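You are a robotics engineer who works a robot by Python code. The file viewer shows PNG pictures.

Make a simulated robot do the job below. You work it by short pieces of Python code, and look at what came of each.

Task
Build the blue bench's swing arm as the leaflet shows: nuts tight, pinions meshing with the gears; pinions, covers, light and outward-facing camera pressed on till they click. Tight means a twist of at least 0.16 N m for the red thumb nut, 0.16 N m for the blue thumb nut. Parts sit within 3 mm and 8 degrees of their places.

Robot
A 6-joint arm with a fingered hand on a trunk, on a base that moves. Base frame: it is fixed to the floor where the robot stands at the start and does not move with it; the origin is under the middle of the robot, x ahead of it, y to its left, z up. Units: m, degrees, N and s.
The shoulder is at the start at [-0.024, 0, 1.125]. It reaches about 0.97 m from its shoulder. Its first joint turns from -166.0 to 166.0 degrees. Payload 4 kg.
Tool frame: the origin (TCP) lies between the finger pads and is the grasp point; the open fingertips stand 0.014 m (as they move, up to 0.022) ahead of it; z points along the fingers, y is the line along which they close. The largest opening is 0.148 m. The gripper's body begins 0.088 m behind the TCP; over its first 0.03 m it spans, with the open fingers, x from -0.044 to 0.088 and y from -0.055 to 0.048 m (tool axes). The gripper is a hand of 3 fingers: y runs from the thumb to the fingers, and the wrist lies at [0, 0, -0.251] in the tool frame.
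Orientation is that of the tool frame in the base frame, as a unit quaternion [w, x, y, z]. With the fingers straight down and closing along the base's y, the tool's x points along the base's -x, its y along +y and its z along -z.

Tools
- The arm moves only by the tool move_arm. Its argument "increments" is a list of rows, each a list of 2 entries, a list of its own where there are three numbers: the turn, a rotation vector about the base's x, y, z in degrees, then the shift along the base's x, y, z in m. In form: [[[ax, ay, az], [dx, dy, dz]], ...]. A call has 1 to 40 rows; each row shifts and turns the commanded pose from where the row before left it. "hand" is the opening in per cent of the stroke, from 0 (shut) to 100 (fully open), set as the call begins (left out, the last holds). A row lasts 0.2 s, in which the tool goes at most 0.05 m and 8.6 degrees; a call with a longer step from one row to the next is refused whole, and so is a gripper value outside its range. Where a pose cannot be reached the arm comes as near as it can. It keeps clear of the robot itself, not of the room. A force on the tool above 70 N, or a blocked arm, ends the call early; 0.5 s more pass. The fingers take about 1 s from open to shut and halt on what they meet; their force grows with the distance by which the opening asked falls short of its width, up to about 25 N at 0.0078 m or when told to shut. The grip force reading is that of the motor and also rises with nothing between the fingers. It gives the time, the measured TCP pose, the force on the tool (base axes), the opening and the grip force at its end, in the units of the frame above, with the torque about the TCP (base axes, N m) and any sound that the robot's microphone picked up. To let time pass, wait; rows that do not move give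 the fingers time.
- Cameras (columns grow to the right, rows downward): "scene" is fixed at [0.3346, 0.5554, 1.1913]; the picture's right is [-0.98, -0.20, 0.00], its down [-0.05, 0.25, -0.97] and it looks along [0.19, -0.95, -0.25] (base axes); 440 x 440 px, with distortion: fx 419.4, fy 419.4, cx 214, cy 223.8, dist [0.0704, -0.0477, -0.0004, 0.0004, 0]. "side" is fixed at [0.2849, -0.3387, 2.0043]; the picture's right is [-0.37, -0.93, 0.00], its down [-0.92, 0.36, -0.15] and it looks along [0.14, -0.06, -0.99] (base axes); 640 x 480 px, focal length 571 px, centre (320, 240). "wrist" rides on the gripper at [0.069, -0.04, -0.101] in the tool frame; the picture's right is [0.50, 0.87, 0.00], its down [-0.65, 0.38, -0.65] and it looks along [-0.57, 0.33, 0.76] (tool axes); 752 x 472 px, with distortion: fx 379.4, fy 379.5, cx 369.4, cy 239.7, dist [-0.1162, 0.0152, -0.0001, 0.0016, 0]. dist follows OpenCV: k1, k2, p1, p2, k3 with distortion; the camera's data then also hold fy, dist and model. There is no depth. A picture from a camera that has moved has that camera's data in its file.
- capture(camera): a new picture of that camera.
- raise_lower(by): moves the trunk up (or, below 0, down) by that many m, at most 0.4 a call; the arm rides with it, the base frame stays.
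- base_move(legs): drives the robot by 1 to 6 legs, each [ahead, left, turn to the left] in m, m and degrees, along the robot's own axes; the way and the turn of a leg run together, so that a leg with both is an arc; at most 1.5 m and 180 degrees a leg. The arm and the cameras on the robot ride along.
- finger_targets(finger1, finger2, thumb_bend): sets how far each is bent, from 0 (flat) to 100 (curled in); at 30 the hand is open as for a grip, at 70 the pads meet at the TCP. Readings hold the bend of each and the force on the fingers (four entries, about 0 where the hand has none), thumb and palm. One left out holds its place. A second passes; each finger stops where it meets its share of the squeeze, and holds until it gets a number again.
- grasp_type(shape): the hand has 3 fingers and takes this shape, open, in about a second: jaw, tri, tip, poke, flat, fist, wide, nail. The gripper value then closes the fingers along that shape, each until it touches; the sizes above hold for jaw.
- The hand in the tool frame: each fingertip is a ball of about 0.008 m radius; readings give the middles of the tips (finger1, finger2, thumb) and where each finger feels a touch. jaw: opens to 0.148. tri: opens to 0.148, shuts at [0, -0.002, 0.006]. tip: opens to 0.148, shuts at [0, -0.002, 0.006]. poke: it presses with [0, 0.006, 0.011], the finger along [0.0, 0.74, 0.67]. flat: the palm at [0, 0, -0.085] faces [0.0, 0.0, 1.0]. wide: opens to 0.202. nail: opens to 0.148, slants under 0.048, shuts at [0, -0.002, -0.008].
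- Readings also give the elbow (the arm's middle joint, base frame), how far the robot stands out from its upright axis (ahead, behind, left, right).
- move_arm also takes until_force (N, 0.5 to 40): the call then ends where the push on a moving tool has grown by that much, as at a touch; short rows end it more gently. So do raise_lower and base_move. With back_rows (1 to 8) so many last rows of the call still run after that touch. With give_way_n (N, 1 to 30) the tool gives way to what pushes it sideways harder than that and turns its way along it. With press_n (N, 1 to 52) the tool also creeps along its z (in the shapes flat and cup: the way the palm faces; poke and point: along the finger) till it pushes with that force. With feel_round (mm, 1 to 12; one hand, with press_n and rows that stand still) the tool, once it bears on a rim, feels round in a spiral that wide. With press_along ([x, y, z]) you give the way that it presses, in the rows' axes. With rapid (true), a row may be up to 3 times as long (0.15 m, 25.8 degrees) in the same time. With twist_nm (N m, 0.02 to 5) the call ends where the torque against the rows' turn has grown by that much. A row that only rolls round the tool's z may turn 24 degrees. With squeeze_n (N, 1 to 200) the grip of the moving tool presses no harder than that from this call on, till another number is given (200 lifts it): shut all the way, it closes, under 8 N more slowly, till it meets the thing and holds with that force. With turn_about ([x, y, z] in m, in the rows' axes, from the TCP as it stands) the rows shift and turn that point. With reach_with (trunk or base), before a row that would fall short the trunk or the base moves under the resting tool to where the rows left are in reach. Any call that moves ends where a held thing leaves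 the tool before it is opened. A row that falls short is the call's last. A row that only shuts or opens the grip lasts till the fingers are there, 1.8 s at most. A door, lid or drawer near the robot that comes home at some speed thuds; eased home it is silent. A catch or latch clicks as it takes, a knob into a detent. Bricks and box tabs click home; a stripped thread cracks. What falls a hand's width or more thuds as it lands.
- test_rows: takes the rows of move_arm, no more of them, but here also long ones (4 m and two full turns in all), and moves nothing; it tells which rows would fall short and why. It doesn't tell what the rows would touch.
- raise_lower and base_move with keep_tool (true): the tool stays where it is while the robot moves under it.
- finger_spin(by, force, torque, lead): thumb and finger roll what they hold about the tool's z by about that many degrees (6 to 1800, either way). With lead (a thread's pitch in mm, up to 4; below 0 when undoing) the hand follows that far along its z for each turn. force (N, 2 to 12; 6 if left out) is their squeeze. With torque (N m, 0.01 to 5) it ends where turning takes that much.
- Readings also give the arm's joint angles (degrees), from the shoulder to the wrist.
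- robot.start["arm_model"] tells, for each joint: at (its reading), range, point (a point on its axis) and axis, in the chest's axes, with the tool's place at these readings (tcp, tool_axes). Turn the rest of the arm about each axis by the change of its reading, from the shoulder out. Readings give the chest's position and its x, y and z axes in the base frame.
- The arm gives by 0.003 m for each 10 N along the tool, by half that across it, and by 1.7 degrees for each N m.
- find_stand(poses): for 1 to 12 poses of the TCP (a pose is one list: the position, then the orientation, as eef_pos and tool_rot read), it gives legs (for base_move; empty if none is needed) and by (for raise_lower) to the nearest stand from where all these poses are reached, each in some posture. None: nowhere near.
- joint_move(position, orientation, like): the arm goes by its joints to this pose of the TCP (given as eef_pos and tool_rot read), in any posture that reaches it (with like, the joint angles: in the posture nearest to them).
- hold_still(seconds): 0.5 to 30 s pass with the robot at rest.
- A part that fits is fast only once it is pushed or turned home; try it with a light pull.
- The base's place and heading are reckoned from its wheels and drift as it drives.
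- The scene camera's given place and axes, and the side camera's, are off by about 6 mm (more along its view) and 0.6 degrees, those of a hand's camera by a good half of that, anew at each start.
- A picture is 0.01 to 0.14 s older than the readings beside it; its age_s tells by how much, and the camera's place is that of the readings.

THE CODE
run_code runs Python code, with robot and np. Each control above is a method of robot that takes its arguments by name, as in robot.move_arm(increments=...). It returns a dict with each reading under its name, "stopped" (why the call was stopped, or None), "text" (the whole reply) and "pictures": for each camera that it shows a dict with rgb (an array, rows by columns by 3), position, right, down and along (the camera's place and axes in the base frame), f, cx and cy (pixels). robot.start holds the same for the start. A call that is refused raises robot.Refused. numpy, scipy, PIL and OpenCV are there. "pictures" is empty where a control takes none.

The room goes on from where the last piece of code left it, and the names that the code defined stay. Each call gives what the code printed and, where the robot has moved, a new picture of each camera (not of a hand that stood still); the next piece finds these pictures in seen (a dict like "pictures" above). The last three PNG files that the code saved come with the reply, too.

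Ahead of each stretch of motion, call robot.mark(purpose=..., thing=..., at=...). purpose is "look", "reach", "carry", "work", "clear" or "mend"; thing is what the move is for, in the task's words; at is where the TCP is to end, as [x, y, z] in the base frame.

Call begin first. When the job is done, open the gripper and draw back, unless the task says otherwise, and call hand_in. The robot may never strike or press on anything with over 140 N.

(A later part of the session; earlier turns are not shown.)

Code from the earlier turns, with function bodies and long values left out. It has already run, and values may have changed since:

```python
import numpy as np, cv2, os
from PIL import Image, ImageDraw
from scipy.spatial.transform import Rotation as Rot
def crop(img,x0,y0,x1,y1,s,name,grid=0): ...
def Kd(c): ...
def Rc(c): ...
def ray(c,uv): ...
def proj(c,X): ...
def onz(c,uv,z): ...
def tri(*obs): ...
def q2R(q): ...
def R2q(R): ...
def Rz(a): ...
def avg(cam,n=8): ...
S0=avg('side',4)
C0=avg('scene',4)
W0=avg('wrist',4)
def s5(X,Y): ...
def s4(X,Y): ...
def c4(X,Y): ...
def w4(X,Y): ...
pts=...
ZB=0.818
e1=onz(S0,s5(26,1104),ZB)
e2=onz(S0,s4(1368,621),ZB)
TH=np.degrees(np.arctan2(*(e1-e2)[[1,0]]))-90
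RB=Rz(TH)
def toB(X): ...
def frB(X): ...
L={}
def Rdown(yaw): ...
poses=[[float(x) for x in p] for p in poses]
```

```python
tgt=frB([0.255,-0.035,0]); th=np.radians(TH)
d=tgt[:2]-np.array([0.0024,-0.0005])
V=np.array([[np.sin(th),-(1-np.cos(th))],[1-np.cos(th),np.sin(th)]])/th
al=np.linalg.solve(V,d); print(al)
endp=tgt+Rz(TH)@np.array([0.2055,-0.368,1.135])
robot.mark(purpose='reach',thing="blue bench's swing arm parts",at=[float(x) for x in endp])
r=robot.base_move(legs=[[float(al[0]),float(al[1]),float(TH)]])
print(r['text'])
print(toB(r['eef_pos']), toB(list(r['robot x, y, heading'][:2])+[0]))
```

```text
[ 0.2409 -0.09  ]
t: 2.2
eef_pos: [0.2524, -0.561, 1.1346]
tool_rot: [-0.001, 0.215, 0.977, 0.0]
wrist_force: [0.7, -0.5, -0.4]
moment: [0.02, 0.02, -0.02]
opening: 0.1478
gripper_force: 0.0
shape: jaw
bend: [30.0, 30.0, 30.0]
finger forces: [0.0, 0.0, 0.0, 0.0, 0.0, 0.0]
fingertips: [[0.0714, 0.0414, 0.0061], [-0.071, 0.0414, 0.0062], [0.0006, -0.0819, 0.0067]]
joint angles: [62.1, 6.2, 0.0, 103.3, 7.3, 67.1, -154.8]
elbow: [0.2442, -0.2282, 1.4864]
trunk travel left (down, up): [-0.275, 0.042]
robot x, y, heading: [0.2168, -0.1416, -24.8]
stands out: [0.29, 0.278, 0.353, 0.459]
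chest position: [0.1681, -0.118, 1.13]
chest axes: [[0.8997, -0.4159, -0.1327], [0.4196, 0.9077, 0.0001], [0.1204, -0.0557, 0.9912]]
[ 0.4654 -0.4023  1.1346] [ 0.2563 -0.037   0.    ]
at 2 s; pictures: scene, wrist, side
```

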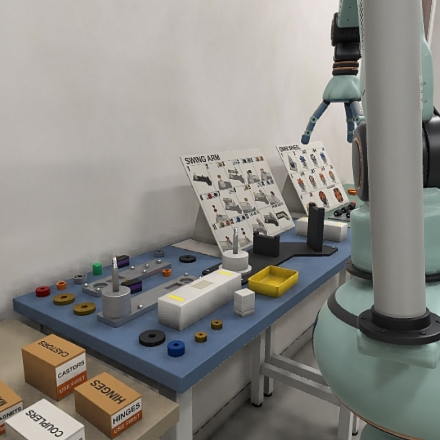

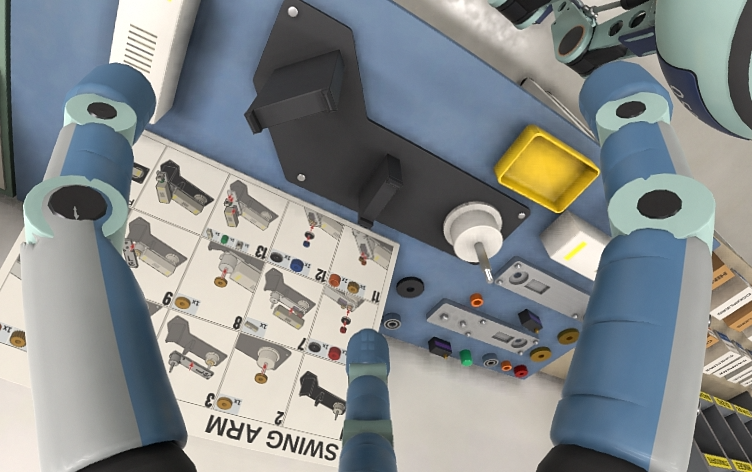

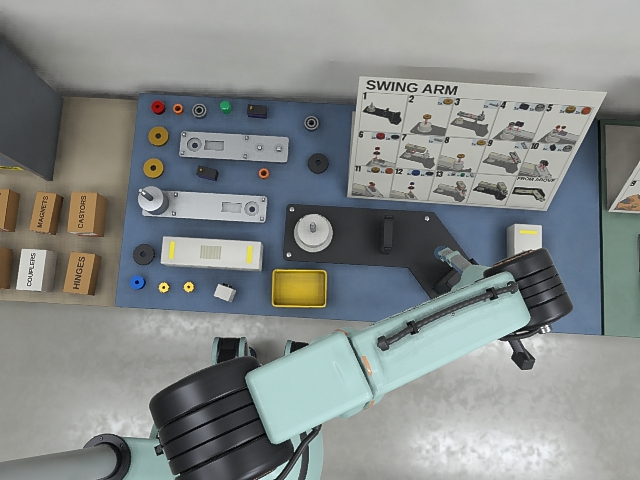

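```python
lib2 = r'''
import pickle
from scipy.interpolate import PchipInterpolator, CubicSpline
from scipy.spatial.transform import Slerp
ST={'r':None}
VIEWS={}
def Rb(yaw,tilt=0,roll=0):
    "tool orientation in bench axes"
    return Rot.from_euler('y',-tilt,degrees=True).as_matrix()@Rot.from_euler('x',roll,degrees=True).as_matrix()@Rz(yaw)@np.diag([-1,1,-1.])
def poseB(r=None):
    r=r or ST['r']; return toB(r['eef_pos']), RB.T@q2R(r['tool_rot'])
def yawof(R): return float(np.degrees(np.arctan2(-R[0,1],R[1,1])))
def camB(c):
    d=dict(c)
    for k in ['position','right','down','along']: d[k]=toB(c[k])
    return d
def show(r=None):
    r=r or ST['r']; p,R=poseB(r)
    print('t',r['t'],'p',p,'yaw %.1f'%yawof(R),'z',R[:,2].round(3),'F',toB(r['wrist_force']).round(1),'M',toB(r['moment']).round(2),'open',r['opening'],'gf',r['gripper_force'],'stop',r['stopped'])
    print('   ff',r.get('finger forces'),'tips',r.get('fingertips'),'q',r.get('joint angles'))
    known=('t:','eef_pos','tool_rot','wrist_force','moment','opening','gripper_force','shape','bend','finger forces','fingertips','joint angles','elbow','trunk travel','robot x','stands out','chest')
    for l in r['text'].split('\n'):
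        if l.strip() and not l.startswith(known): print('   >',l)
def keep(r,name=None):
    ST['r']=r
    if name and r.get('pictures'):
        p,R=poseB(r)
        VIEWS[name]={k:camB(v) for k,v in r['pictures'].items()}
        VIEWS[name]['p']=p;VIEWS[name]['R']=R;VIEWS[name]['tips']=r.get('fingertips')
    return r
def snap(name,n=3,cams=('wrist',)):
    V={}
    for cam in cams:
        ims=[]
        for i in range(n):
            r=robot.capture(camera=cam); c=r['pictures'][cam]; ims.append(c['rgb'].astype(float))
        c=camB(c); c['rgb']=np.mean(ims,0).round().astype(np.uint8); V[cam]=c
    rr=r if 'eef_pos' in r else ST['r']
    V['p'],V['R']=poseB(rr); V['tips']=rr.get('fingertips')
    VIEWS[name]=V; return V
def plan(wps,start=None,v=0.04,w=7.5,acc=0.02,vend=None,blend=0.03):
    "wps: list of (p,R) in bench axes; corners are rounded; returns dense poses"
    p0,R0=start or poseB()
    Ps=[np.array(p0,float)];Rs=[R0]
    for p,R in wps:
        Ps.append(np.array(p,float)); Rs.append(Rs[-1] if R is None else R)
    # dense polyline, parameter = cost in rows
    X=[];Q=[];S=[0.]
    for i in range(len(Ps)-1):
        a=np.degrees(Rot.from_matrix(Rs[i+1]@Rs[i].T).magnitude())
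        S.append(S[-1]+max(np.linalg.norm(Ps[i+1]-Ps[i]),a/w*v,1e-6))
    S=np.array(S);Ps=np.array(Ps)
    sl=Slerp(S,Rot.from_matrix(np.array(Rs)))
    def pos(s):
        p=np.array([np.interp(s,S,Ps[:,k]) for k in range(3)])
        for i in range(1,len(S)-1):
            b=min(blend,0.5*(S[i]-S[i-1]),0.5*(S[i+1]-S[i]))
            if b>1e-5 and abs(s-S[i])<b:
                A=np.array([np.interp(S[i]-b,S,Ps[:,k]) for k in range(3)]);C=np.array([np.interp(S[i]+b,S,Ps[:,k]) for k in range(3)])
                t=(s-S[i]+b)/(2*b); p=(1-t)**2*A+2*t*(1-t)*Ps[i]+t*t*C
        return p
    T=S[-1]; ve=vend or acc*0.5
    for n in range(1,200):
        st=np.minimum(v,np.minimum(acc*(np.arange(n)+0.75),ve+acc*0.6*np.arange(n)[::-1]))
        if st.sum()>=T: break
    ss=np.cumsum(st)/st.sum()*T
    return [(np.array(p0,float),R0)]+[(pos(s),sl(min(s,T)).as_matrix()) for s in ss]
def rows_of(path):
    rows=[]
    for (p0,R0),(p1,R1) in zip(path[:-1],path[1:]):
        rv=np.degrees(Rot.from_matrix(R1@R0.T).as_rotvec())
        rows.append([[float(x) for x in frB(rv)],[float(x) for x in frB(p1-p0)]])
    return rows
def go(wps,name=None,hand=None,start=None,v=0.04,w=7.5,acc=0.02,vend=None,blend=0.03,tail=0,quiet=False,**kw):
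    rows=rows_of(plan(wps,start,v,w,acc,vend,blend))+[[[0,0,0],[0,0,0]]]*tail
    if hand is not None: kw['hand']=hand
    while rows:
        r=robot.move_arm(increments=rows[:40],**kw); rows=rows[40:]; keep(r,name)
        if r['stopped']: break
    if not quiet: show(r)
    return r
def test(wps,start=None,**k):
    rows=rows_of(plan(wps,start,**k)); print(len(rows),robot.test_rows(increments=rows[:40])['text'])
def mark(purpose,thing,p): robot.mark(purpose=purpose,thing=thing,at=[round(float(x),4) for x in frB(p)])
'''
open('lib2.py','w').write(lib2); exec(lib2)
keep(r,'b0'); snap('b0',3,('wrist','side','scene'))
p,R=poseB(); c=VIEWS['b0']['wrist']
CT=R.T@(c['position']-p); CR=R.T@Rc(c); print(CT,CR)
print(robot.capture(camera='wrist').keys())
def wcam(p,R):
    d=dict(VIEWS['b0']['wrist']); d['position']=np.array(p)+R@CT; M=R@CR; d['right'],d['down'],d['along']=M.T; return d
leaf=np.array([[0.832,-0.229,1.078],[0.832,-0.653,1.078],[0.679,-0.653,0.82],[0.679,-0.229,0.82]])
print(proj(c,leaf))
for pp in [([0.63,-0.53,1.02],Rb(-30,15)),([0.63,-0.35,1.02],Rb(-30,15)),([0.62,-0.44,1.02],Rb(-30,12))]:
    print(proj(wcam(*pp),leaf).round())
test([([0.63,-0.53,1.02],Rb(-30,15))])
```

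```text
[ 0.069  -0.0411 -0.0996] [[ 0.5004 -0.6539 -0.5675]
 [ 0.8658  0.3782  0.3276]
 [ 0.0004 -0.6553  0.7554]]
dict_keys(['stopped', 'text', 'taken', 'pictures'])
[[341.9567 460.5146]
 [-53.5759 349.0014]
 [ 92.9776  97.5338]
 [399.8691 236.4113]]
[[742. 432.]
 [205. 451.]
 [213.  56.]
 [726.  72.]]
[[535. 452.]
 [  2. 430.]
 [ 18.  73.]
 [527.  56.]]
[[645. 459.]
 [ 97. 458.]
 [119.  87.]
 [623.  86.]]
9 every row is in reach
fingertips at the last pose, as now bent (base frame): [[0.342, -0.666, 1.004], [0.42, -0.781, 1.036], [0.282, -0.795, 1.004]]
at 2 s; pictures: scene, wrist, side
```

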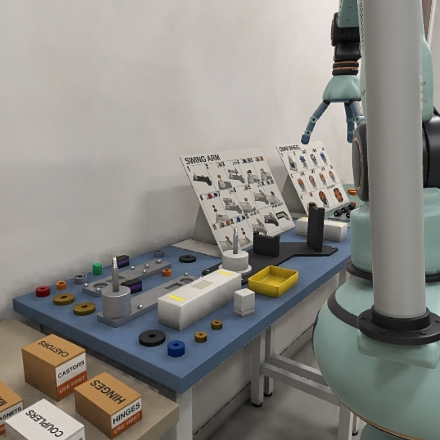

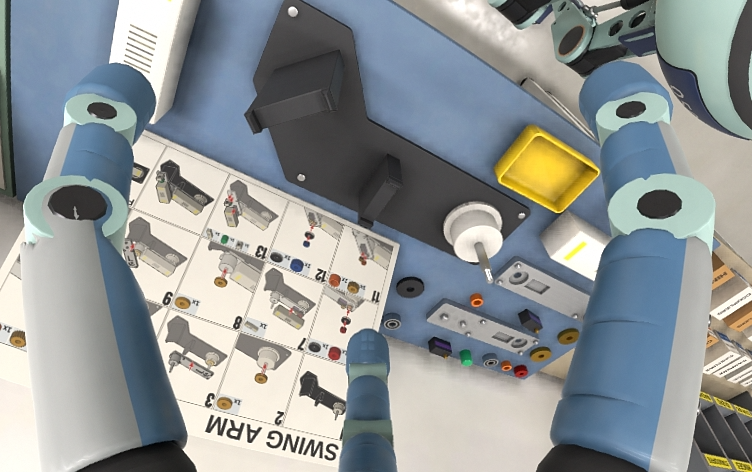

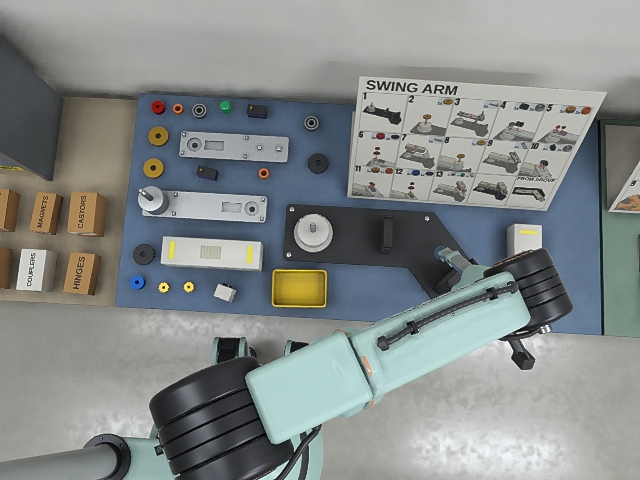

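```python
pp=([0.645,-0.53,1.01],Rb(-30,15))
mark('look','leaflet',pp[0])
r=go([pp],'l1')
V=snap('l1',4)
def rect_leaf(c,name,v0=-0.22,v1=-0.665,s=3500,t0=-0.01,t1=0.31):
    a=np.array([0.832,0,1.078]);b=np.array([0.679,0,0.82]);d=(b-a)/np.linalg.norm(b-a)
    vv,tt=np.meshgrid(np.arange(v0,v1,-1/s),np.arange(t0,t1,1/s))
    X=a+tt[...,None]*d; X[...,1]=vv
    uv=proj(c,X.reshape(-1,3)).reshape(vv.shape+(2,)).astype(np.float32)
    Image.fromarray(cv2.remap(c['rgb'],uv[...,0],uv[...,1],cv2.INTER_CUBIC)).save(name)
rect_leaf(V['wrist'],'a.png',v0=-0.38,s=4500)
p,R=poseB(); c=V['wrist']; print(R.T@(c['position']-p))
```

```text
t 4.4 p [ 0.6456 -0.5321  1.0094] yaw -29.2 z [ 0.26   0.002 -0.966] F [ 0.7 -0.1  0.8] M [-0.04  0.01  0.03] open 0.1478 gf 0.1 stop None
   ff [0.1, 0.0, 0.0, 0.1, 0.0, 0.0] tips [[0.0714, 0.0414, 0.0061], [-0.071, 0.0414, 0.0062], [0.0006, -0.0819, 0.0067]] q [56.7, 38.2, 0.0, 74.7, 22.7, 56.4, -127.3]
   > joints allow a turn about the tool's z of: [300.0, -40.0]
[ 0.0696 -0.0389 -0.1009]
at 4 s; pictures: scene, wrist, side, a.png
```

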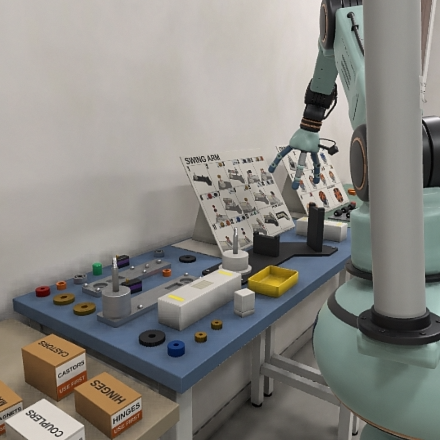

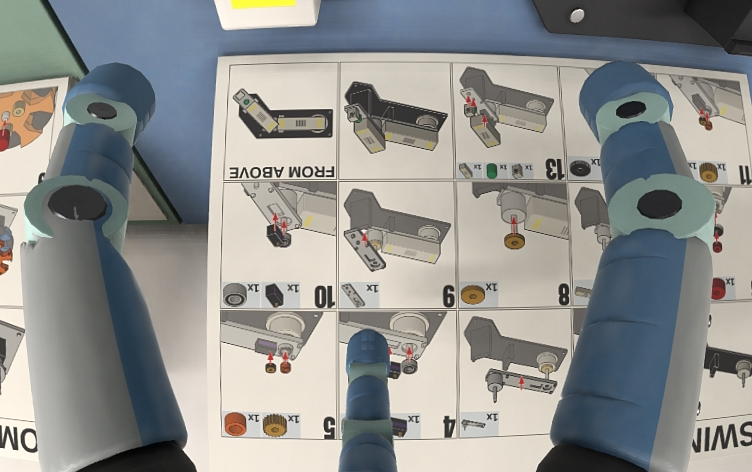

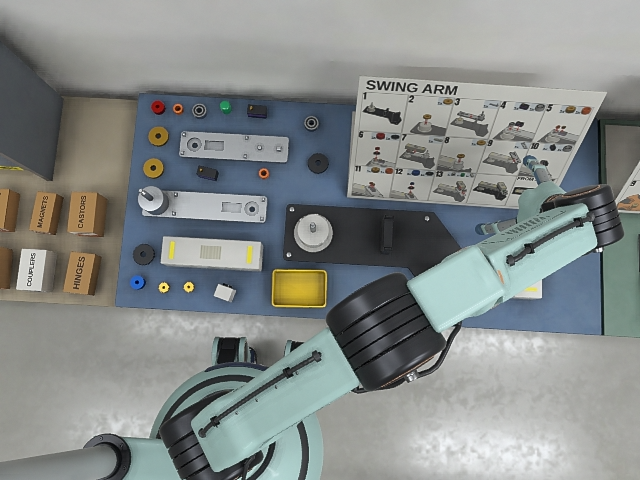

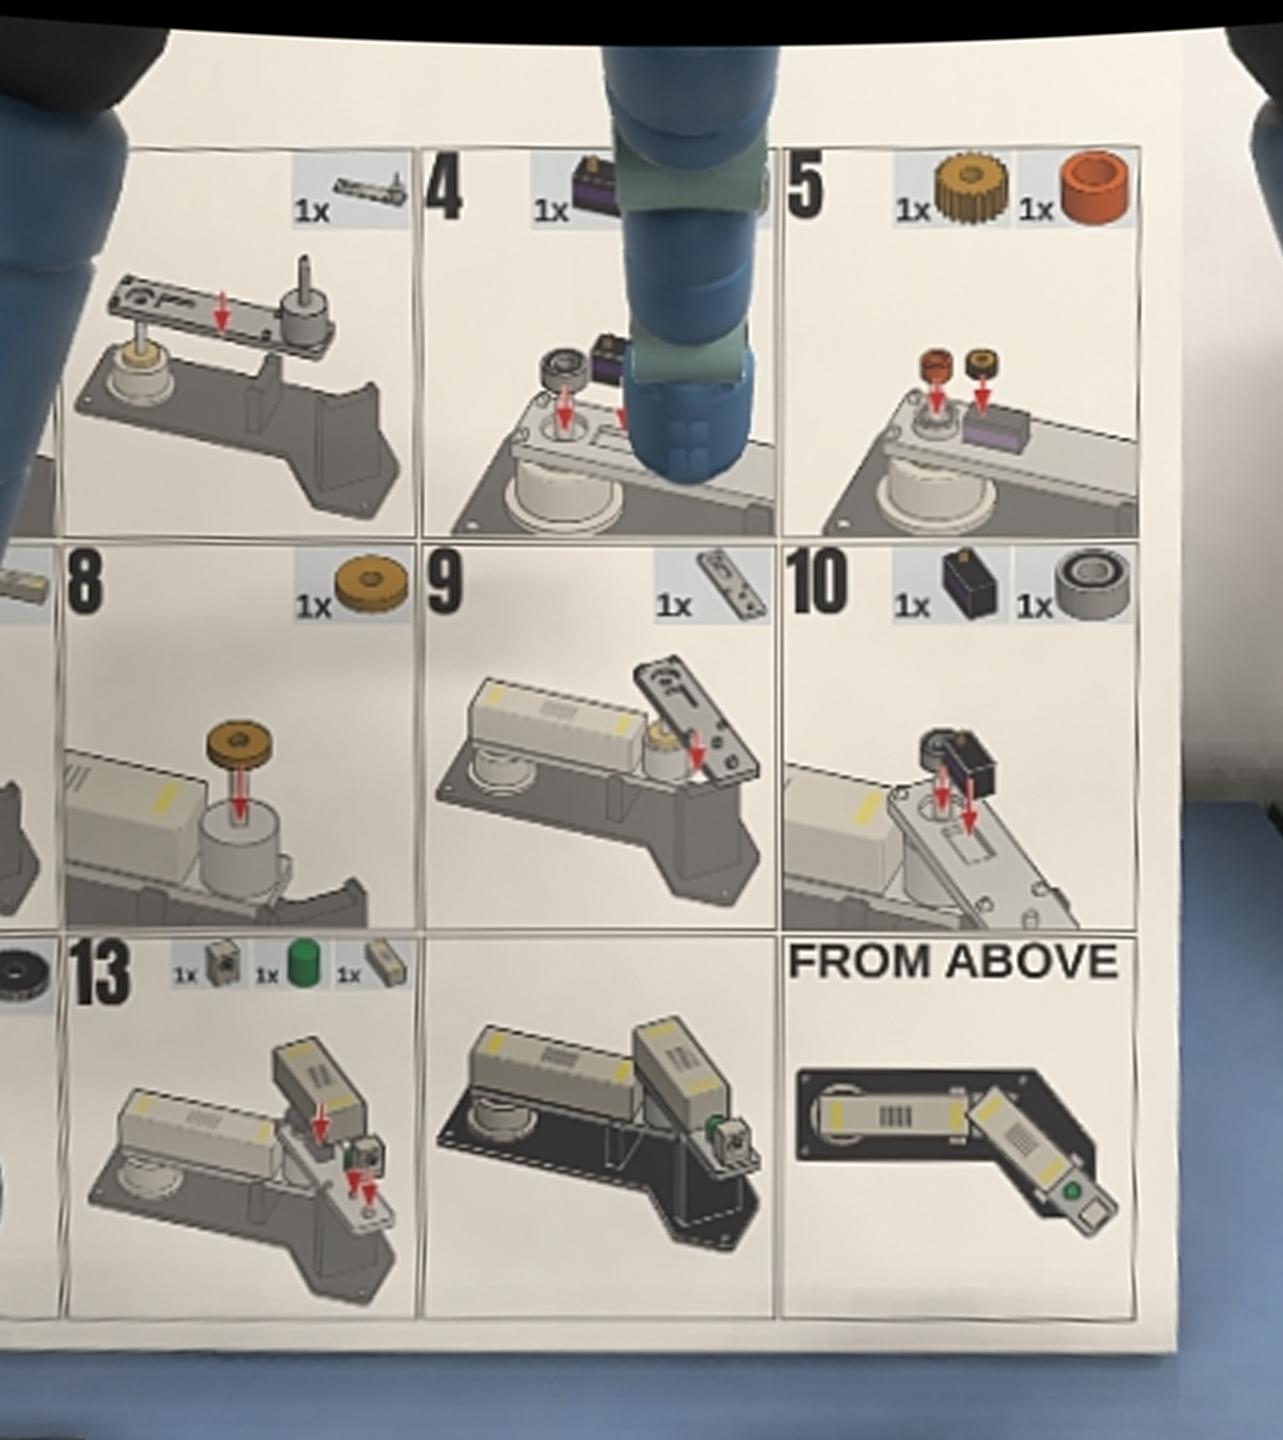

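```python
rect_leaf(VIEWS['b0']['wrist'],'a.png',v0=-0.22,v1=-0.5,s=4500)
CTn=np.array([0.069,-0.04,-0.101])
for nm,c,rr in [('s',camB(robot.start['pictures']['wrist']),(toB(robot.start['eef_pos']),RB.T@q2R(robot.start['tool_rot']))),('b0',VIEWS['b0']['wrist'],(VIEWS['b0']['p'],VIEWS['b0']['R'])),('l1',VIEWS['l1']['wrist'],(VIEWS['l1']['p'],VIEWS['l1']['R']))]:
    p,R=rr
    print(nm,c['position'],p,R.T@(c['position']-p),(R.T@Rc(c)).T.ravel())
print(r['pictures']['wrist']['position'],seen['wrist']['position'],robot.capture(camera='wrist')['pictures']['wrist']['position'])
print(r['text']); print({k:v for k,v in r.items() if k not in('pictures','text')})
```

```text
s [ 0.2977 -0.3113  1.2329] [ 0.3438 -0.2464  1.1352] [ 0.0692 -0.0394 -0.0977] [ 0.5     0.866  -0.0013 -0.6558  0.3777 -0.6536 -0.5655  0.3277  0.7568]
b0 [ 0.3967 -0.4435  1.2344] [ 0.4654 -0.4023  1.1346] [ 0.069  -0.0411 -0.0996] [ 0.5004  0.8658  0.0004 -0.6539  0.3782 -0.6553 -0.5675  0.3276  0.7554]
l1 [ 0.5424 -0.531   1.0861] [ 0.6456 -0.5321  1.0094] [ 0.0696 -0.0389 -0.1009] [ 0.4992  0.8665  0.0009 -0.6568  0.3792 -0.6518 -0.5651  0.3248  0.7584]
Traceback (most recent call last):
  File "code10", line 7, in <module>
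    print(r['pictures']['wrist']['position'],seen['wrist']['position'],robot.capture(camera='wrist')['pictures']['wrist']['position'])
          ~~~~~~~~~~~~~^^^^^^^^^
KeyError: 'wrist'
at 4 s; pictures: a.png
```

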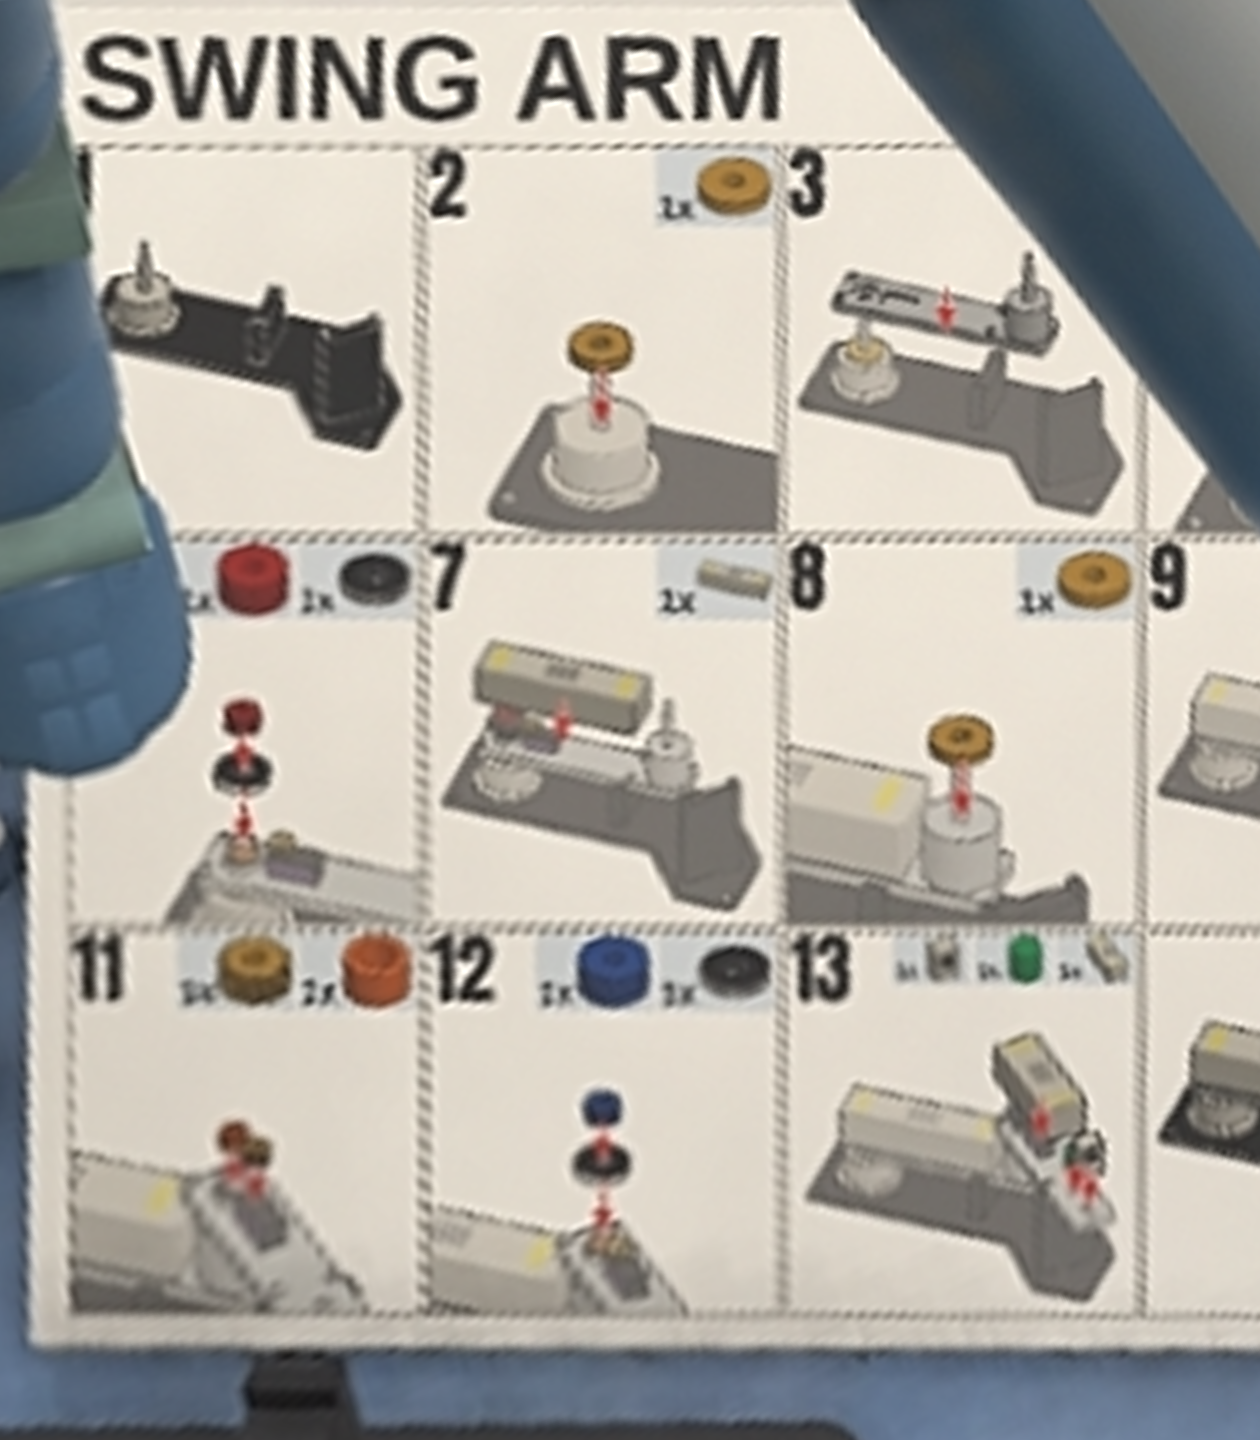

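```python
crop(C0['rgb'],180,300,360,440,7,'a.png',grid=10)
crop(C0['rgb'],0,215,200,345,7,'b.png',grid=10)
crop(VIEWS['b0']['wrist']['rgb'],360,250,600,420,6,'c.png',grid=10)
SB=camB(S0);CB=camB(C0)
for u in [0.89,0.92,0.95,0.98]:
    print(u,proj(CB,np.array([[u,-0.5,0],[u,-1.0,0],[u,-1.5,0]])).round(0).tolist())
```

```text
0.89 [[220.0, 428.0], [280.0, 368.0], [321.0, 327.0]]
0.92 [[213.0, 425.0], [274.0, 365.0], [316.0, 325.0]]
0.95 [[207.0, 421.0], [269.0, 363.0], [311.0, 324.0]]
0.98 [[201.0, 418.0], [264.0, 361.0], [306.0, 322.0]]
at 4 s; pictures: a.png, b.png, c.png
```

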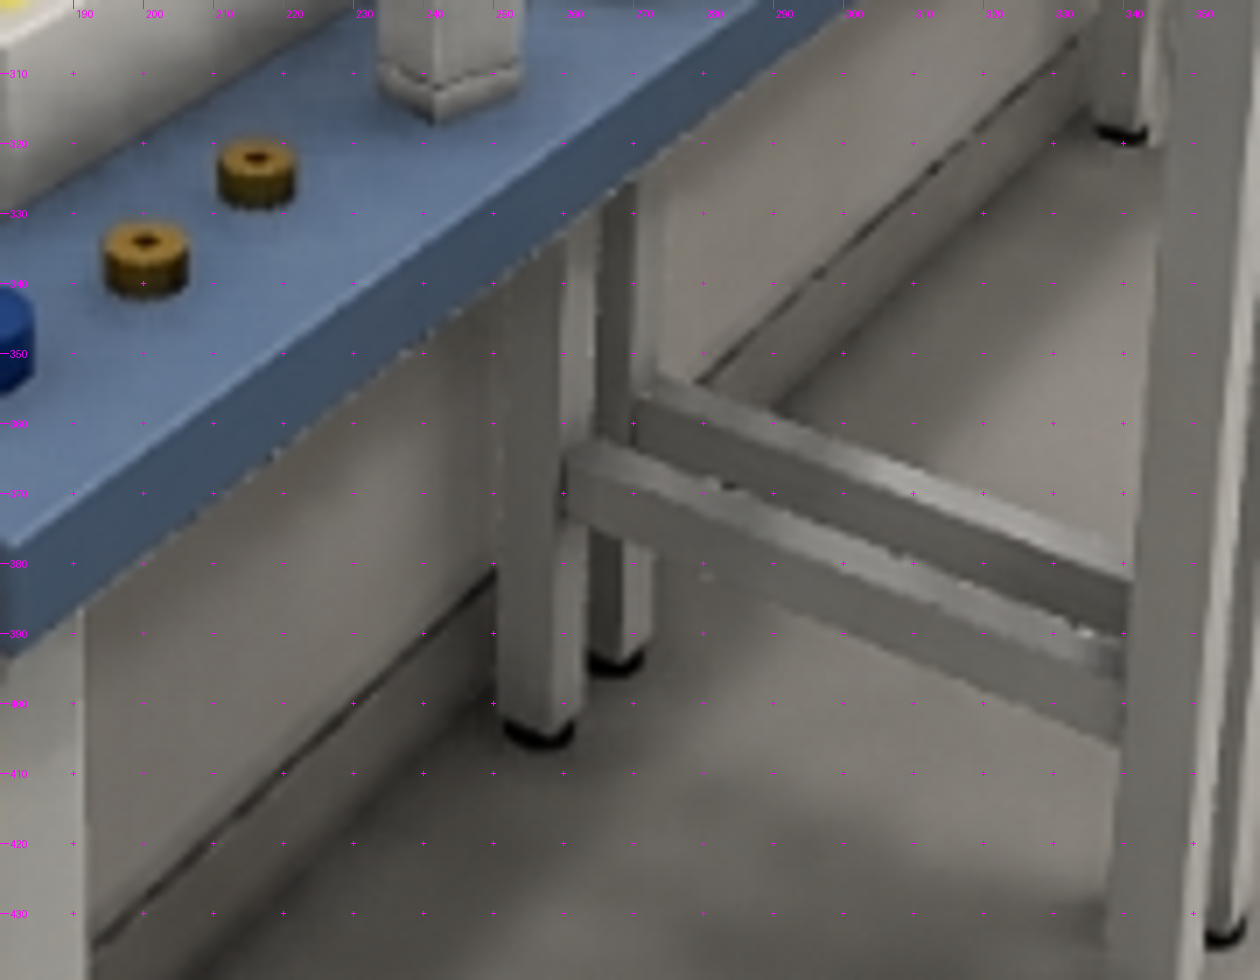

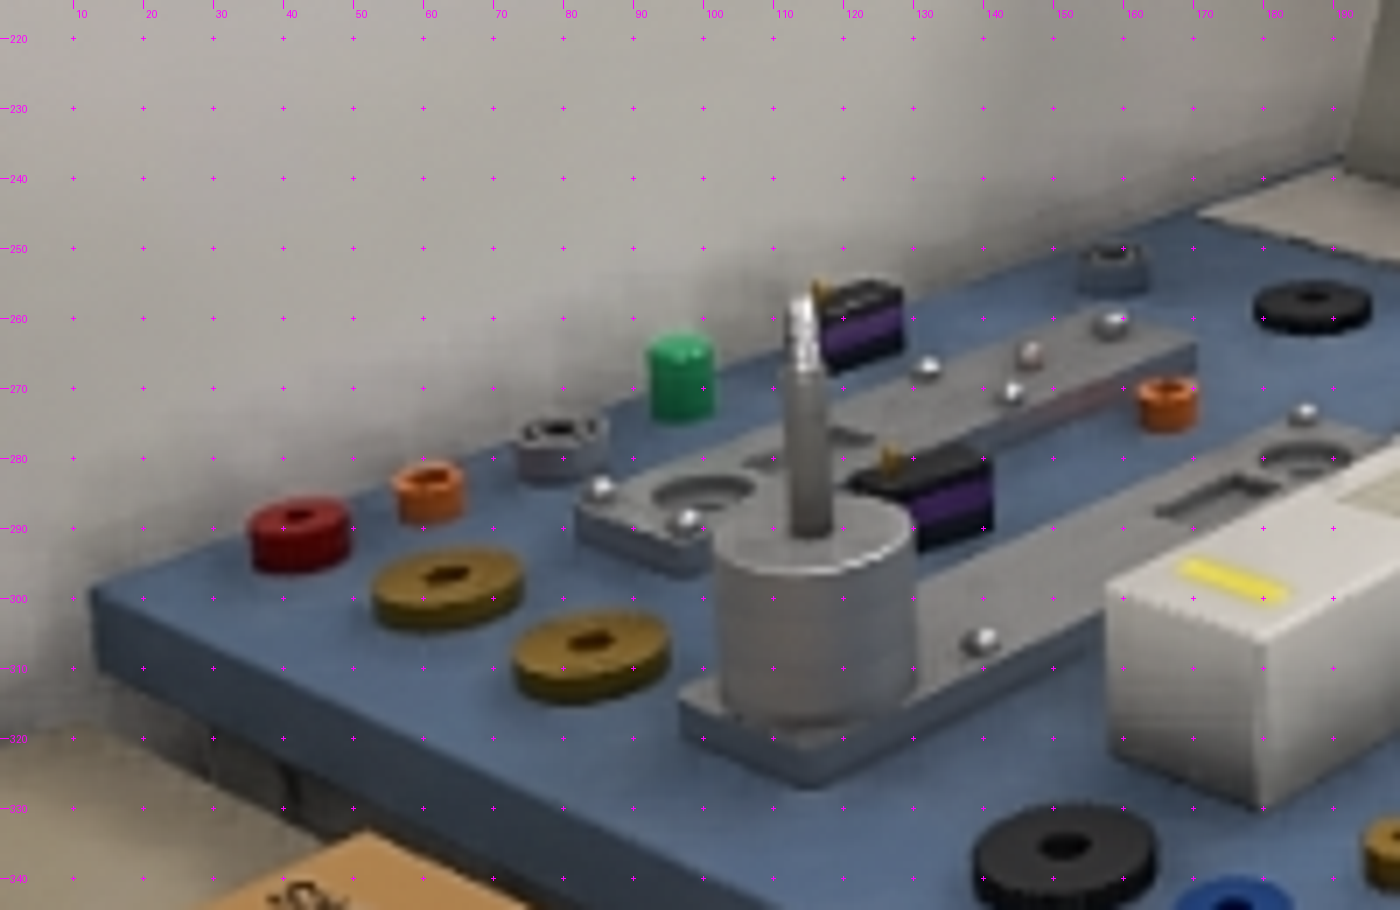

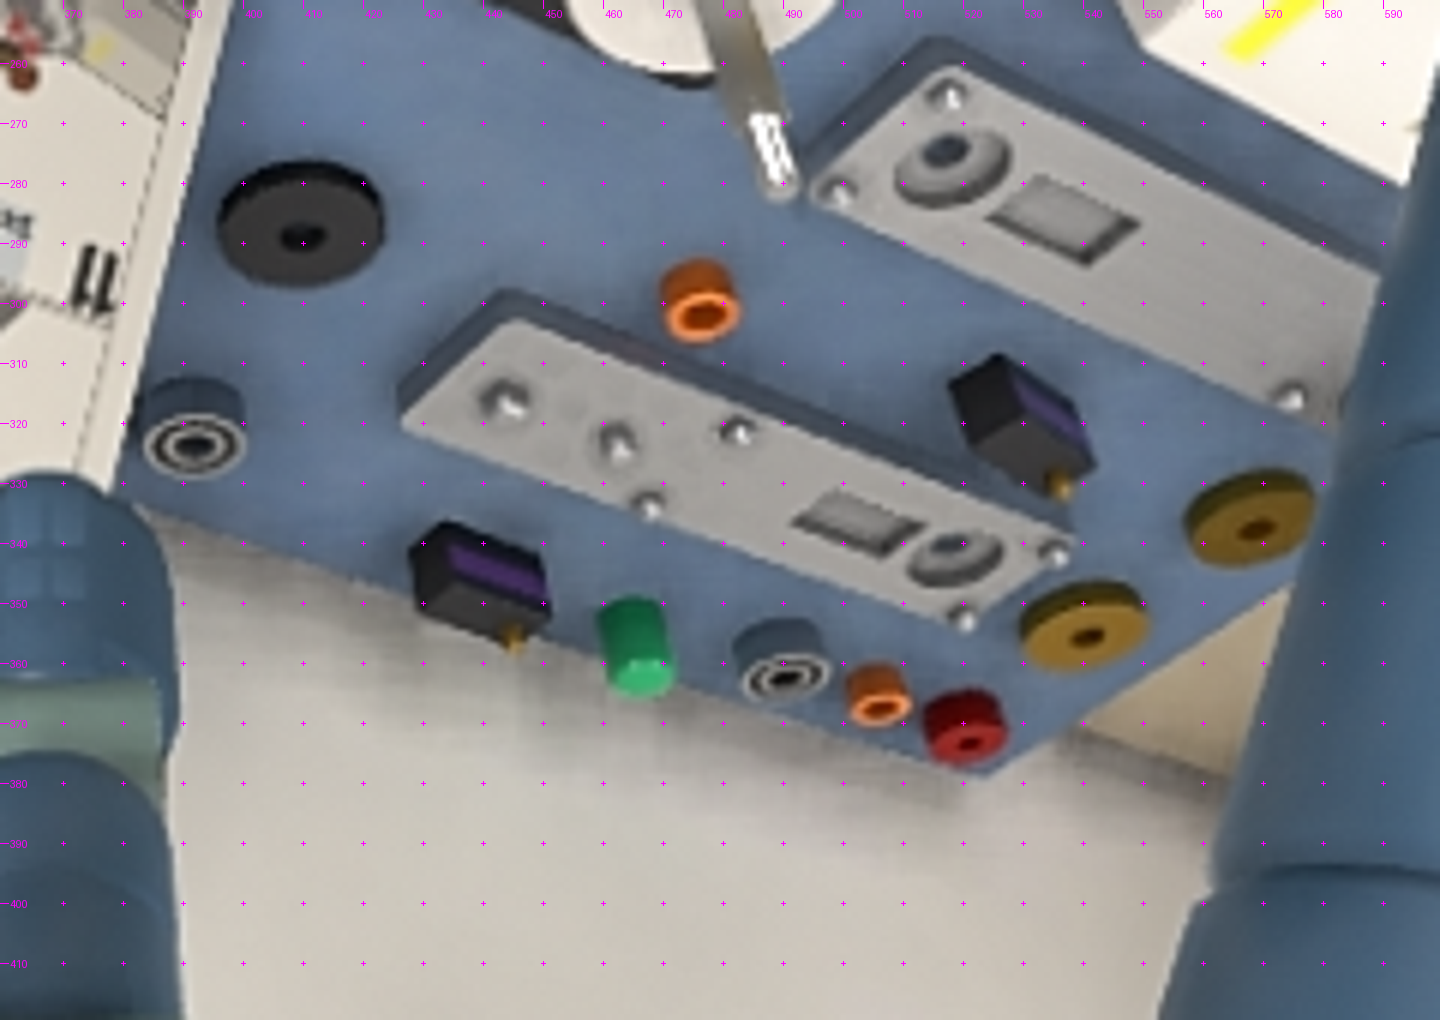

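```python
lib3=r'''
LOG=[]
def go(wps,name=None,hand=None,v=0.04,w=7.5,acc=0.02,vend=None,blend=0.03,tail=0,quiet=False,**kw):
    path=plan(wps,ST['cmd'],v,w,acc,vend,blend)
    rows=rows_of(path)+[[[0,0,0],[0,0,0]]]*tail
    if hand is not None: kw['hand']=hand
    while rows:
        r=robot.move_arm(increments=rows[:40],**kw); rows=rows[40:]; keep(r)
        if r['stopped']: break
    if r['stopped'] or any(k in kw for k in('press_n','give_way_n')):
        p,R=poseB(r); ST['cmd']=(p,path[-1][1] if np.degrees(Rot.from_matrix(R@path[-1][1].T).magnitude())<0.7 else R)
    else: ST['cmd']=path[-1]
    LOG.append((r['t'],ST['cmd'],poseB(r),r['joint angles'],toB(r['wrist_force'])))
    if not quiet: show(r); print('   read-cmd mm',((poseB(r)[0]-ST['cmd'][0])*1000).round(1))
    if name: snap(name)
    return r
def snap(name,n=3,cams=('wrist',)):
    V={}
    for cam in cams:
        ims=[]
        for i in range(n):
            r=robot.capture(camera=cam); c=r['pictures'][cam]; ims.append(c['rgb'].astype(float))
        c=camB(c); c['rgb']=np.mean(ims,0).round().astype(np.uint8); V[cam]=c
    V['p'],V['R']=poseB(); V['tips']=ST['r'].get('fingertips'); V['cmd']=ST['cmd']; V['q']=ST['r']['joint angles']; V['chest']=(ST['r']['chest position'],ST['r']['chest axes'])
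    VIEWS[name]=V; return V
def test(wps,**k):
    rows=rows_of(plan(wps,ST['cmd'],**k)); print(len(rows),robot.test_rows(increments=rows[:40])['text'])
def pct(opening): return float(np.clip(opening/0.148*100,0,100))
'''
open('lib3.py','w').write(lib3); exec(lib3)
ST['cmd']=(np.array([0.645,-0.53,1.01]),Rb(-30,15))
VIEWS['l1']['cmd']=ST['cmd']
mark('reach','brass washer',[0.61,-0.15,1.0])
r=go([([0.61,-0.15,1.0],Rb(-60))],'s1')
V=VIEWS['s1'];print(V['R'].T@(V['wrist']['position']-V['p']),V['cmd'][1].T@(V['wrist']['position']-V['cmd'][0]))
uv=proj(V['wrist'],[0.6,-0.16,0.9]);print(uv)
crop(V['wrist']['rgb'],uv[0]-110,uv[1]-110,uv[0]+110,uv[1]+110,5,'a.png',grid=20)
```

```text
t 7.3 p [ 0.6091 -0.1516  1.0005] yaw -60.1 z [ 0.001 -0.003 -1.   ] F [ 0.5 -0.6  0.9] M [-0.01  0.    0.02] open 0.1478 gf 0.1 stop None
   ff [0.0, 0.1, 0.0, 0.1, 0.0, 0.0] tips [[0.0714, 0.0414, 0.0061], [-0.071, 0.0414, 0.0062], [0.0006, -0.0819, 0.0067]] q [18.0, 7.2, 0.0, 122.7, 3.3, 42.9, -50.1]
   > joints allow a turn about the tool's z of: [220.0, -120.0]
   read-cmd mm [-0.9 -1.6  0.5]
[ 0.0697 -0.0396 -0.0993] [ 0.0691 -0.0411 -0.0996]
[347.1227 104.8059]
at 7 s; pictures: scene, wrist, side, a.png
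```

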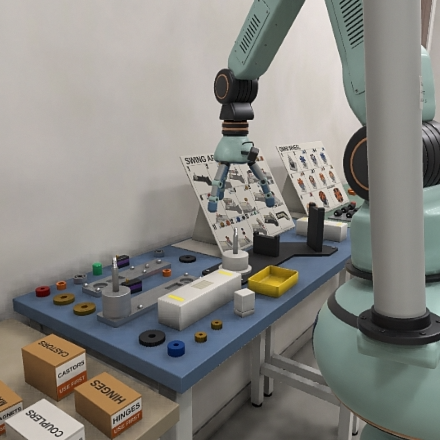

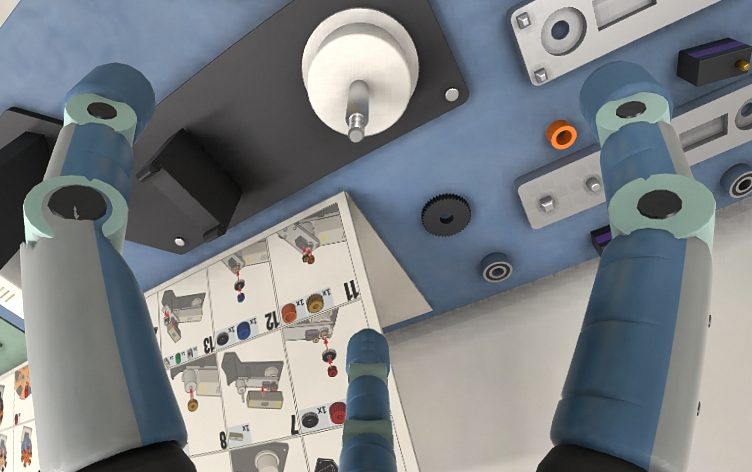

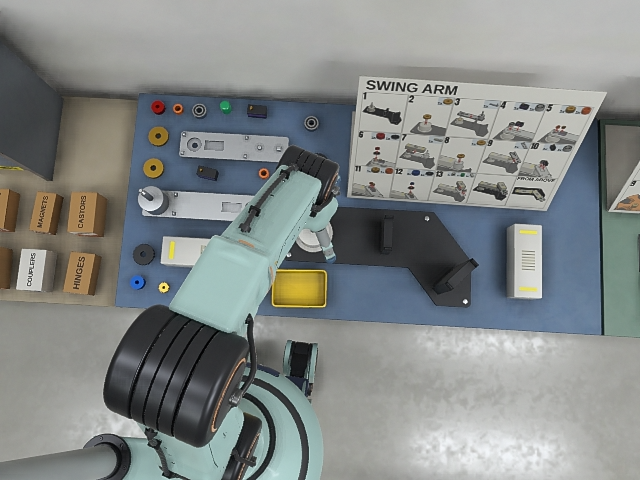

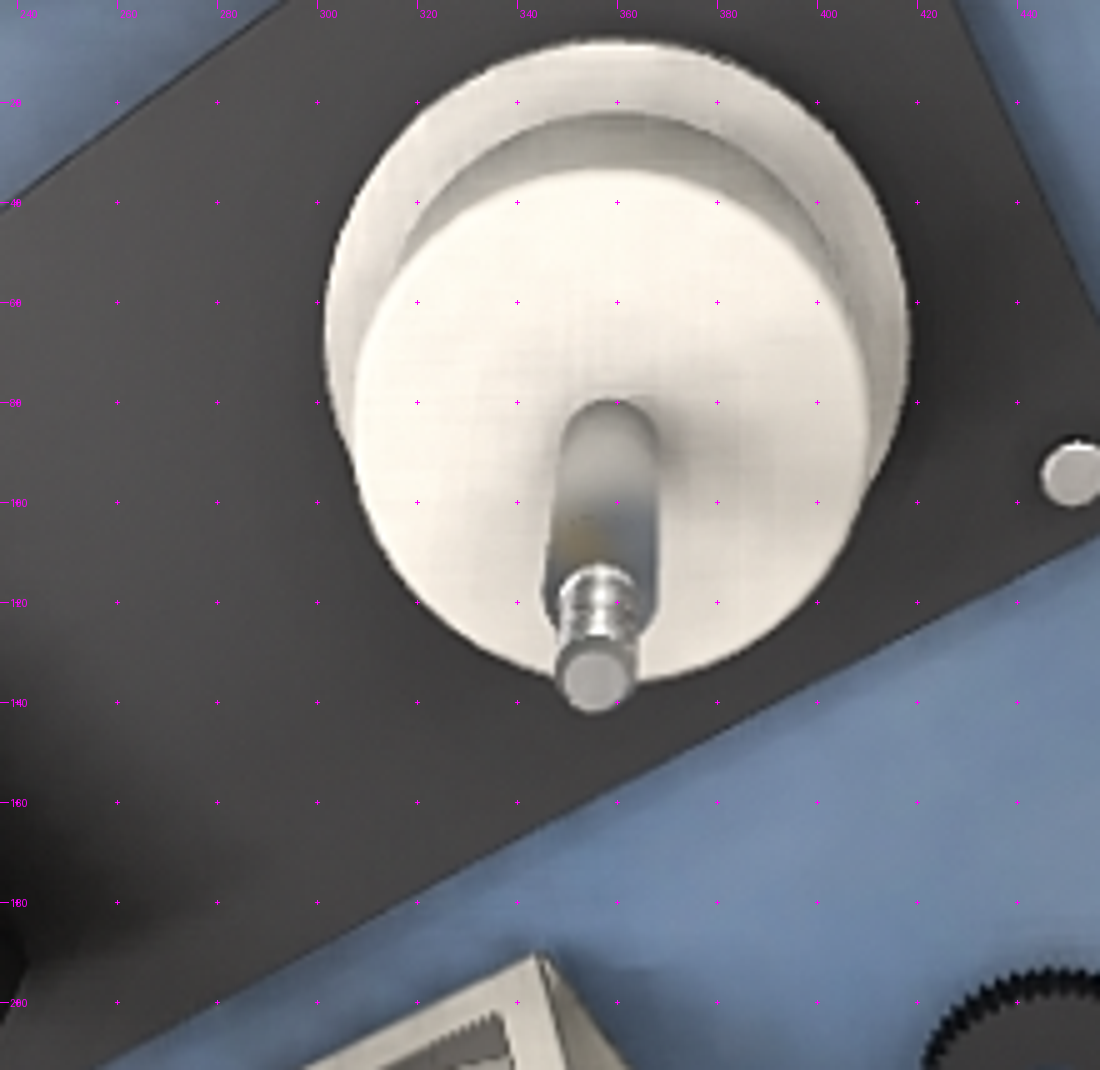

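```python
c=VIEWS['s1']['wrist']
print(onz(c,(355.5,135.3),0.9316),onz(c,(358.3,89),0.8685),onz(c,(446.5,217),0.827),onz(c,(497,268),0.832),onz(c,(563.5,136),0.831))
off=onz(c,(446.5,217),0.827)-toB(L['gearB']); off[2]=0; print(off)
w1=toB(L['wash1'])+off
mark('reach','brass washer',[w1[0],w1[1],0.828])
r=go([([w1[0]-0.015,w1[1]-0.03,0.95],Rb(-60)),([w1[0],w1[1],0.885],Rb(-60))],'w1',hand=pct(0.066))
snap('w1f',2,('scene','side'))
V=VIEWS['w1'];print(V['R'].T@(V['wrist']['position']-V['p']),V['cmd'][1].T@(V['wrist']['position']-V['cmd'][0]))
crop(V['wrist']['rgb'],0,0,752,472,2,'a.png',grid=20)
crop(VIEWS['w1f']['scene']['rgb'],0,80,200,330,4,'b.png',grid=20)
```

```text
[ 0.6053 -0.1567  0.9316] [ 0.6044 -0.1566  0.8685] [ 0.755  -0.1552  0.827 ] [ 0.8369 -0.1345  0.832 ] [ 0.7235 -0.043   0.831 ]
[0.002  0.0055 0.    ]
t 10.3 p [0.7941 0.1908 0.8853] yaw -60.0 z [ 0.001 -0.003 -1.   ] F [ 0.5  0.4 -0.3] M [-0.02 -0.01  0.  ] open 0.0656 gf 0.0 stop None
   ff [0.0, 0.0, 0.0, 0.1, 0.0, 0.0] tips [[0.0357, 0.0207, 0.0054], [-0.0347, 0.0194, 0.0064], [-0.0002, -0.0409, 0.0068]] q [-22.0, 44.3, 0.0, 78.8, -3.8, 49.9, -5.6]
   > joints allow a turn about the tool's z of: [170.0, -160.0]
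   read-cmd mm [0.2 0.9 0.3]
[ 0.0682 -0.0404 -0.0997] [ 0.0691 -0.0398 -0.0998]
at 10 s; pictures: scene, wrist, side, a.png, b.png
```

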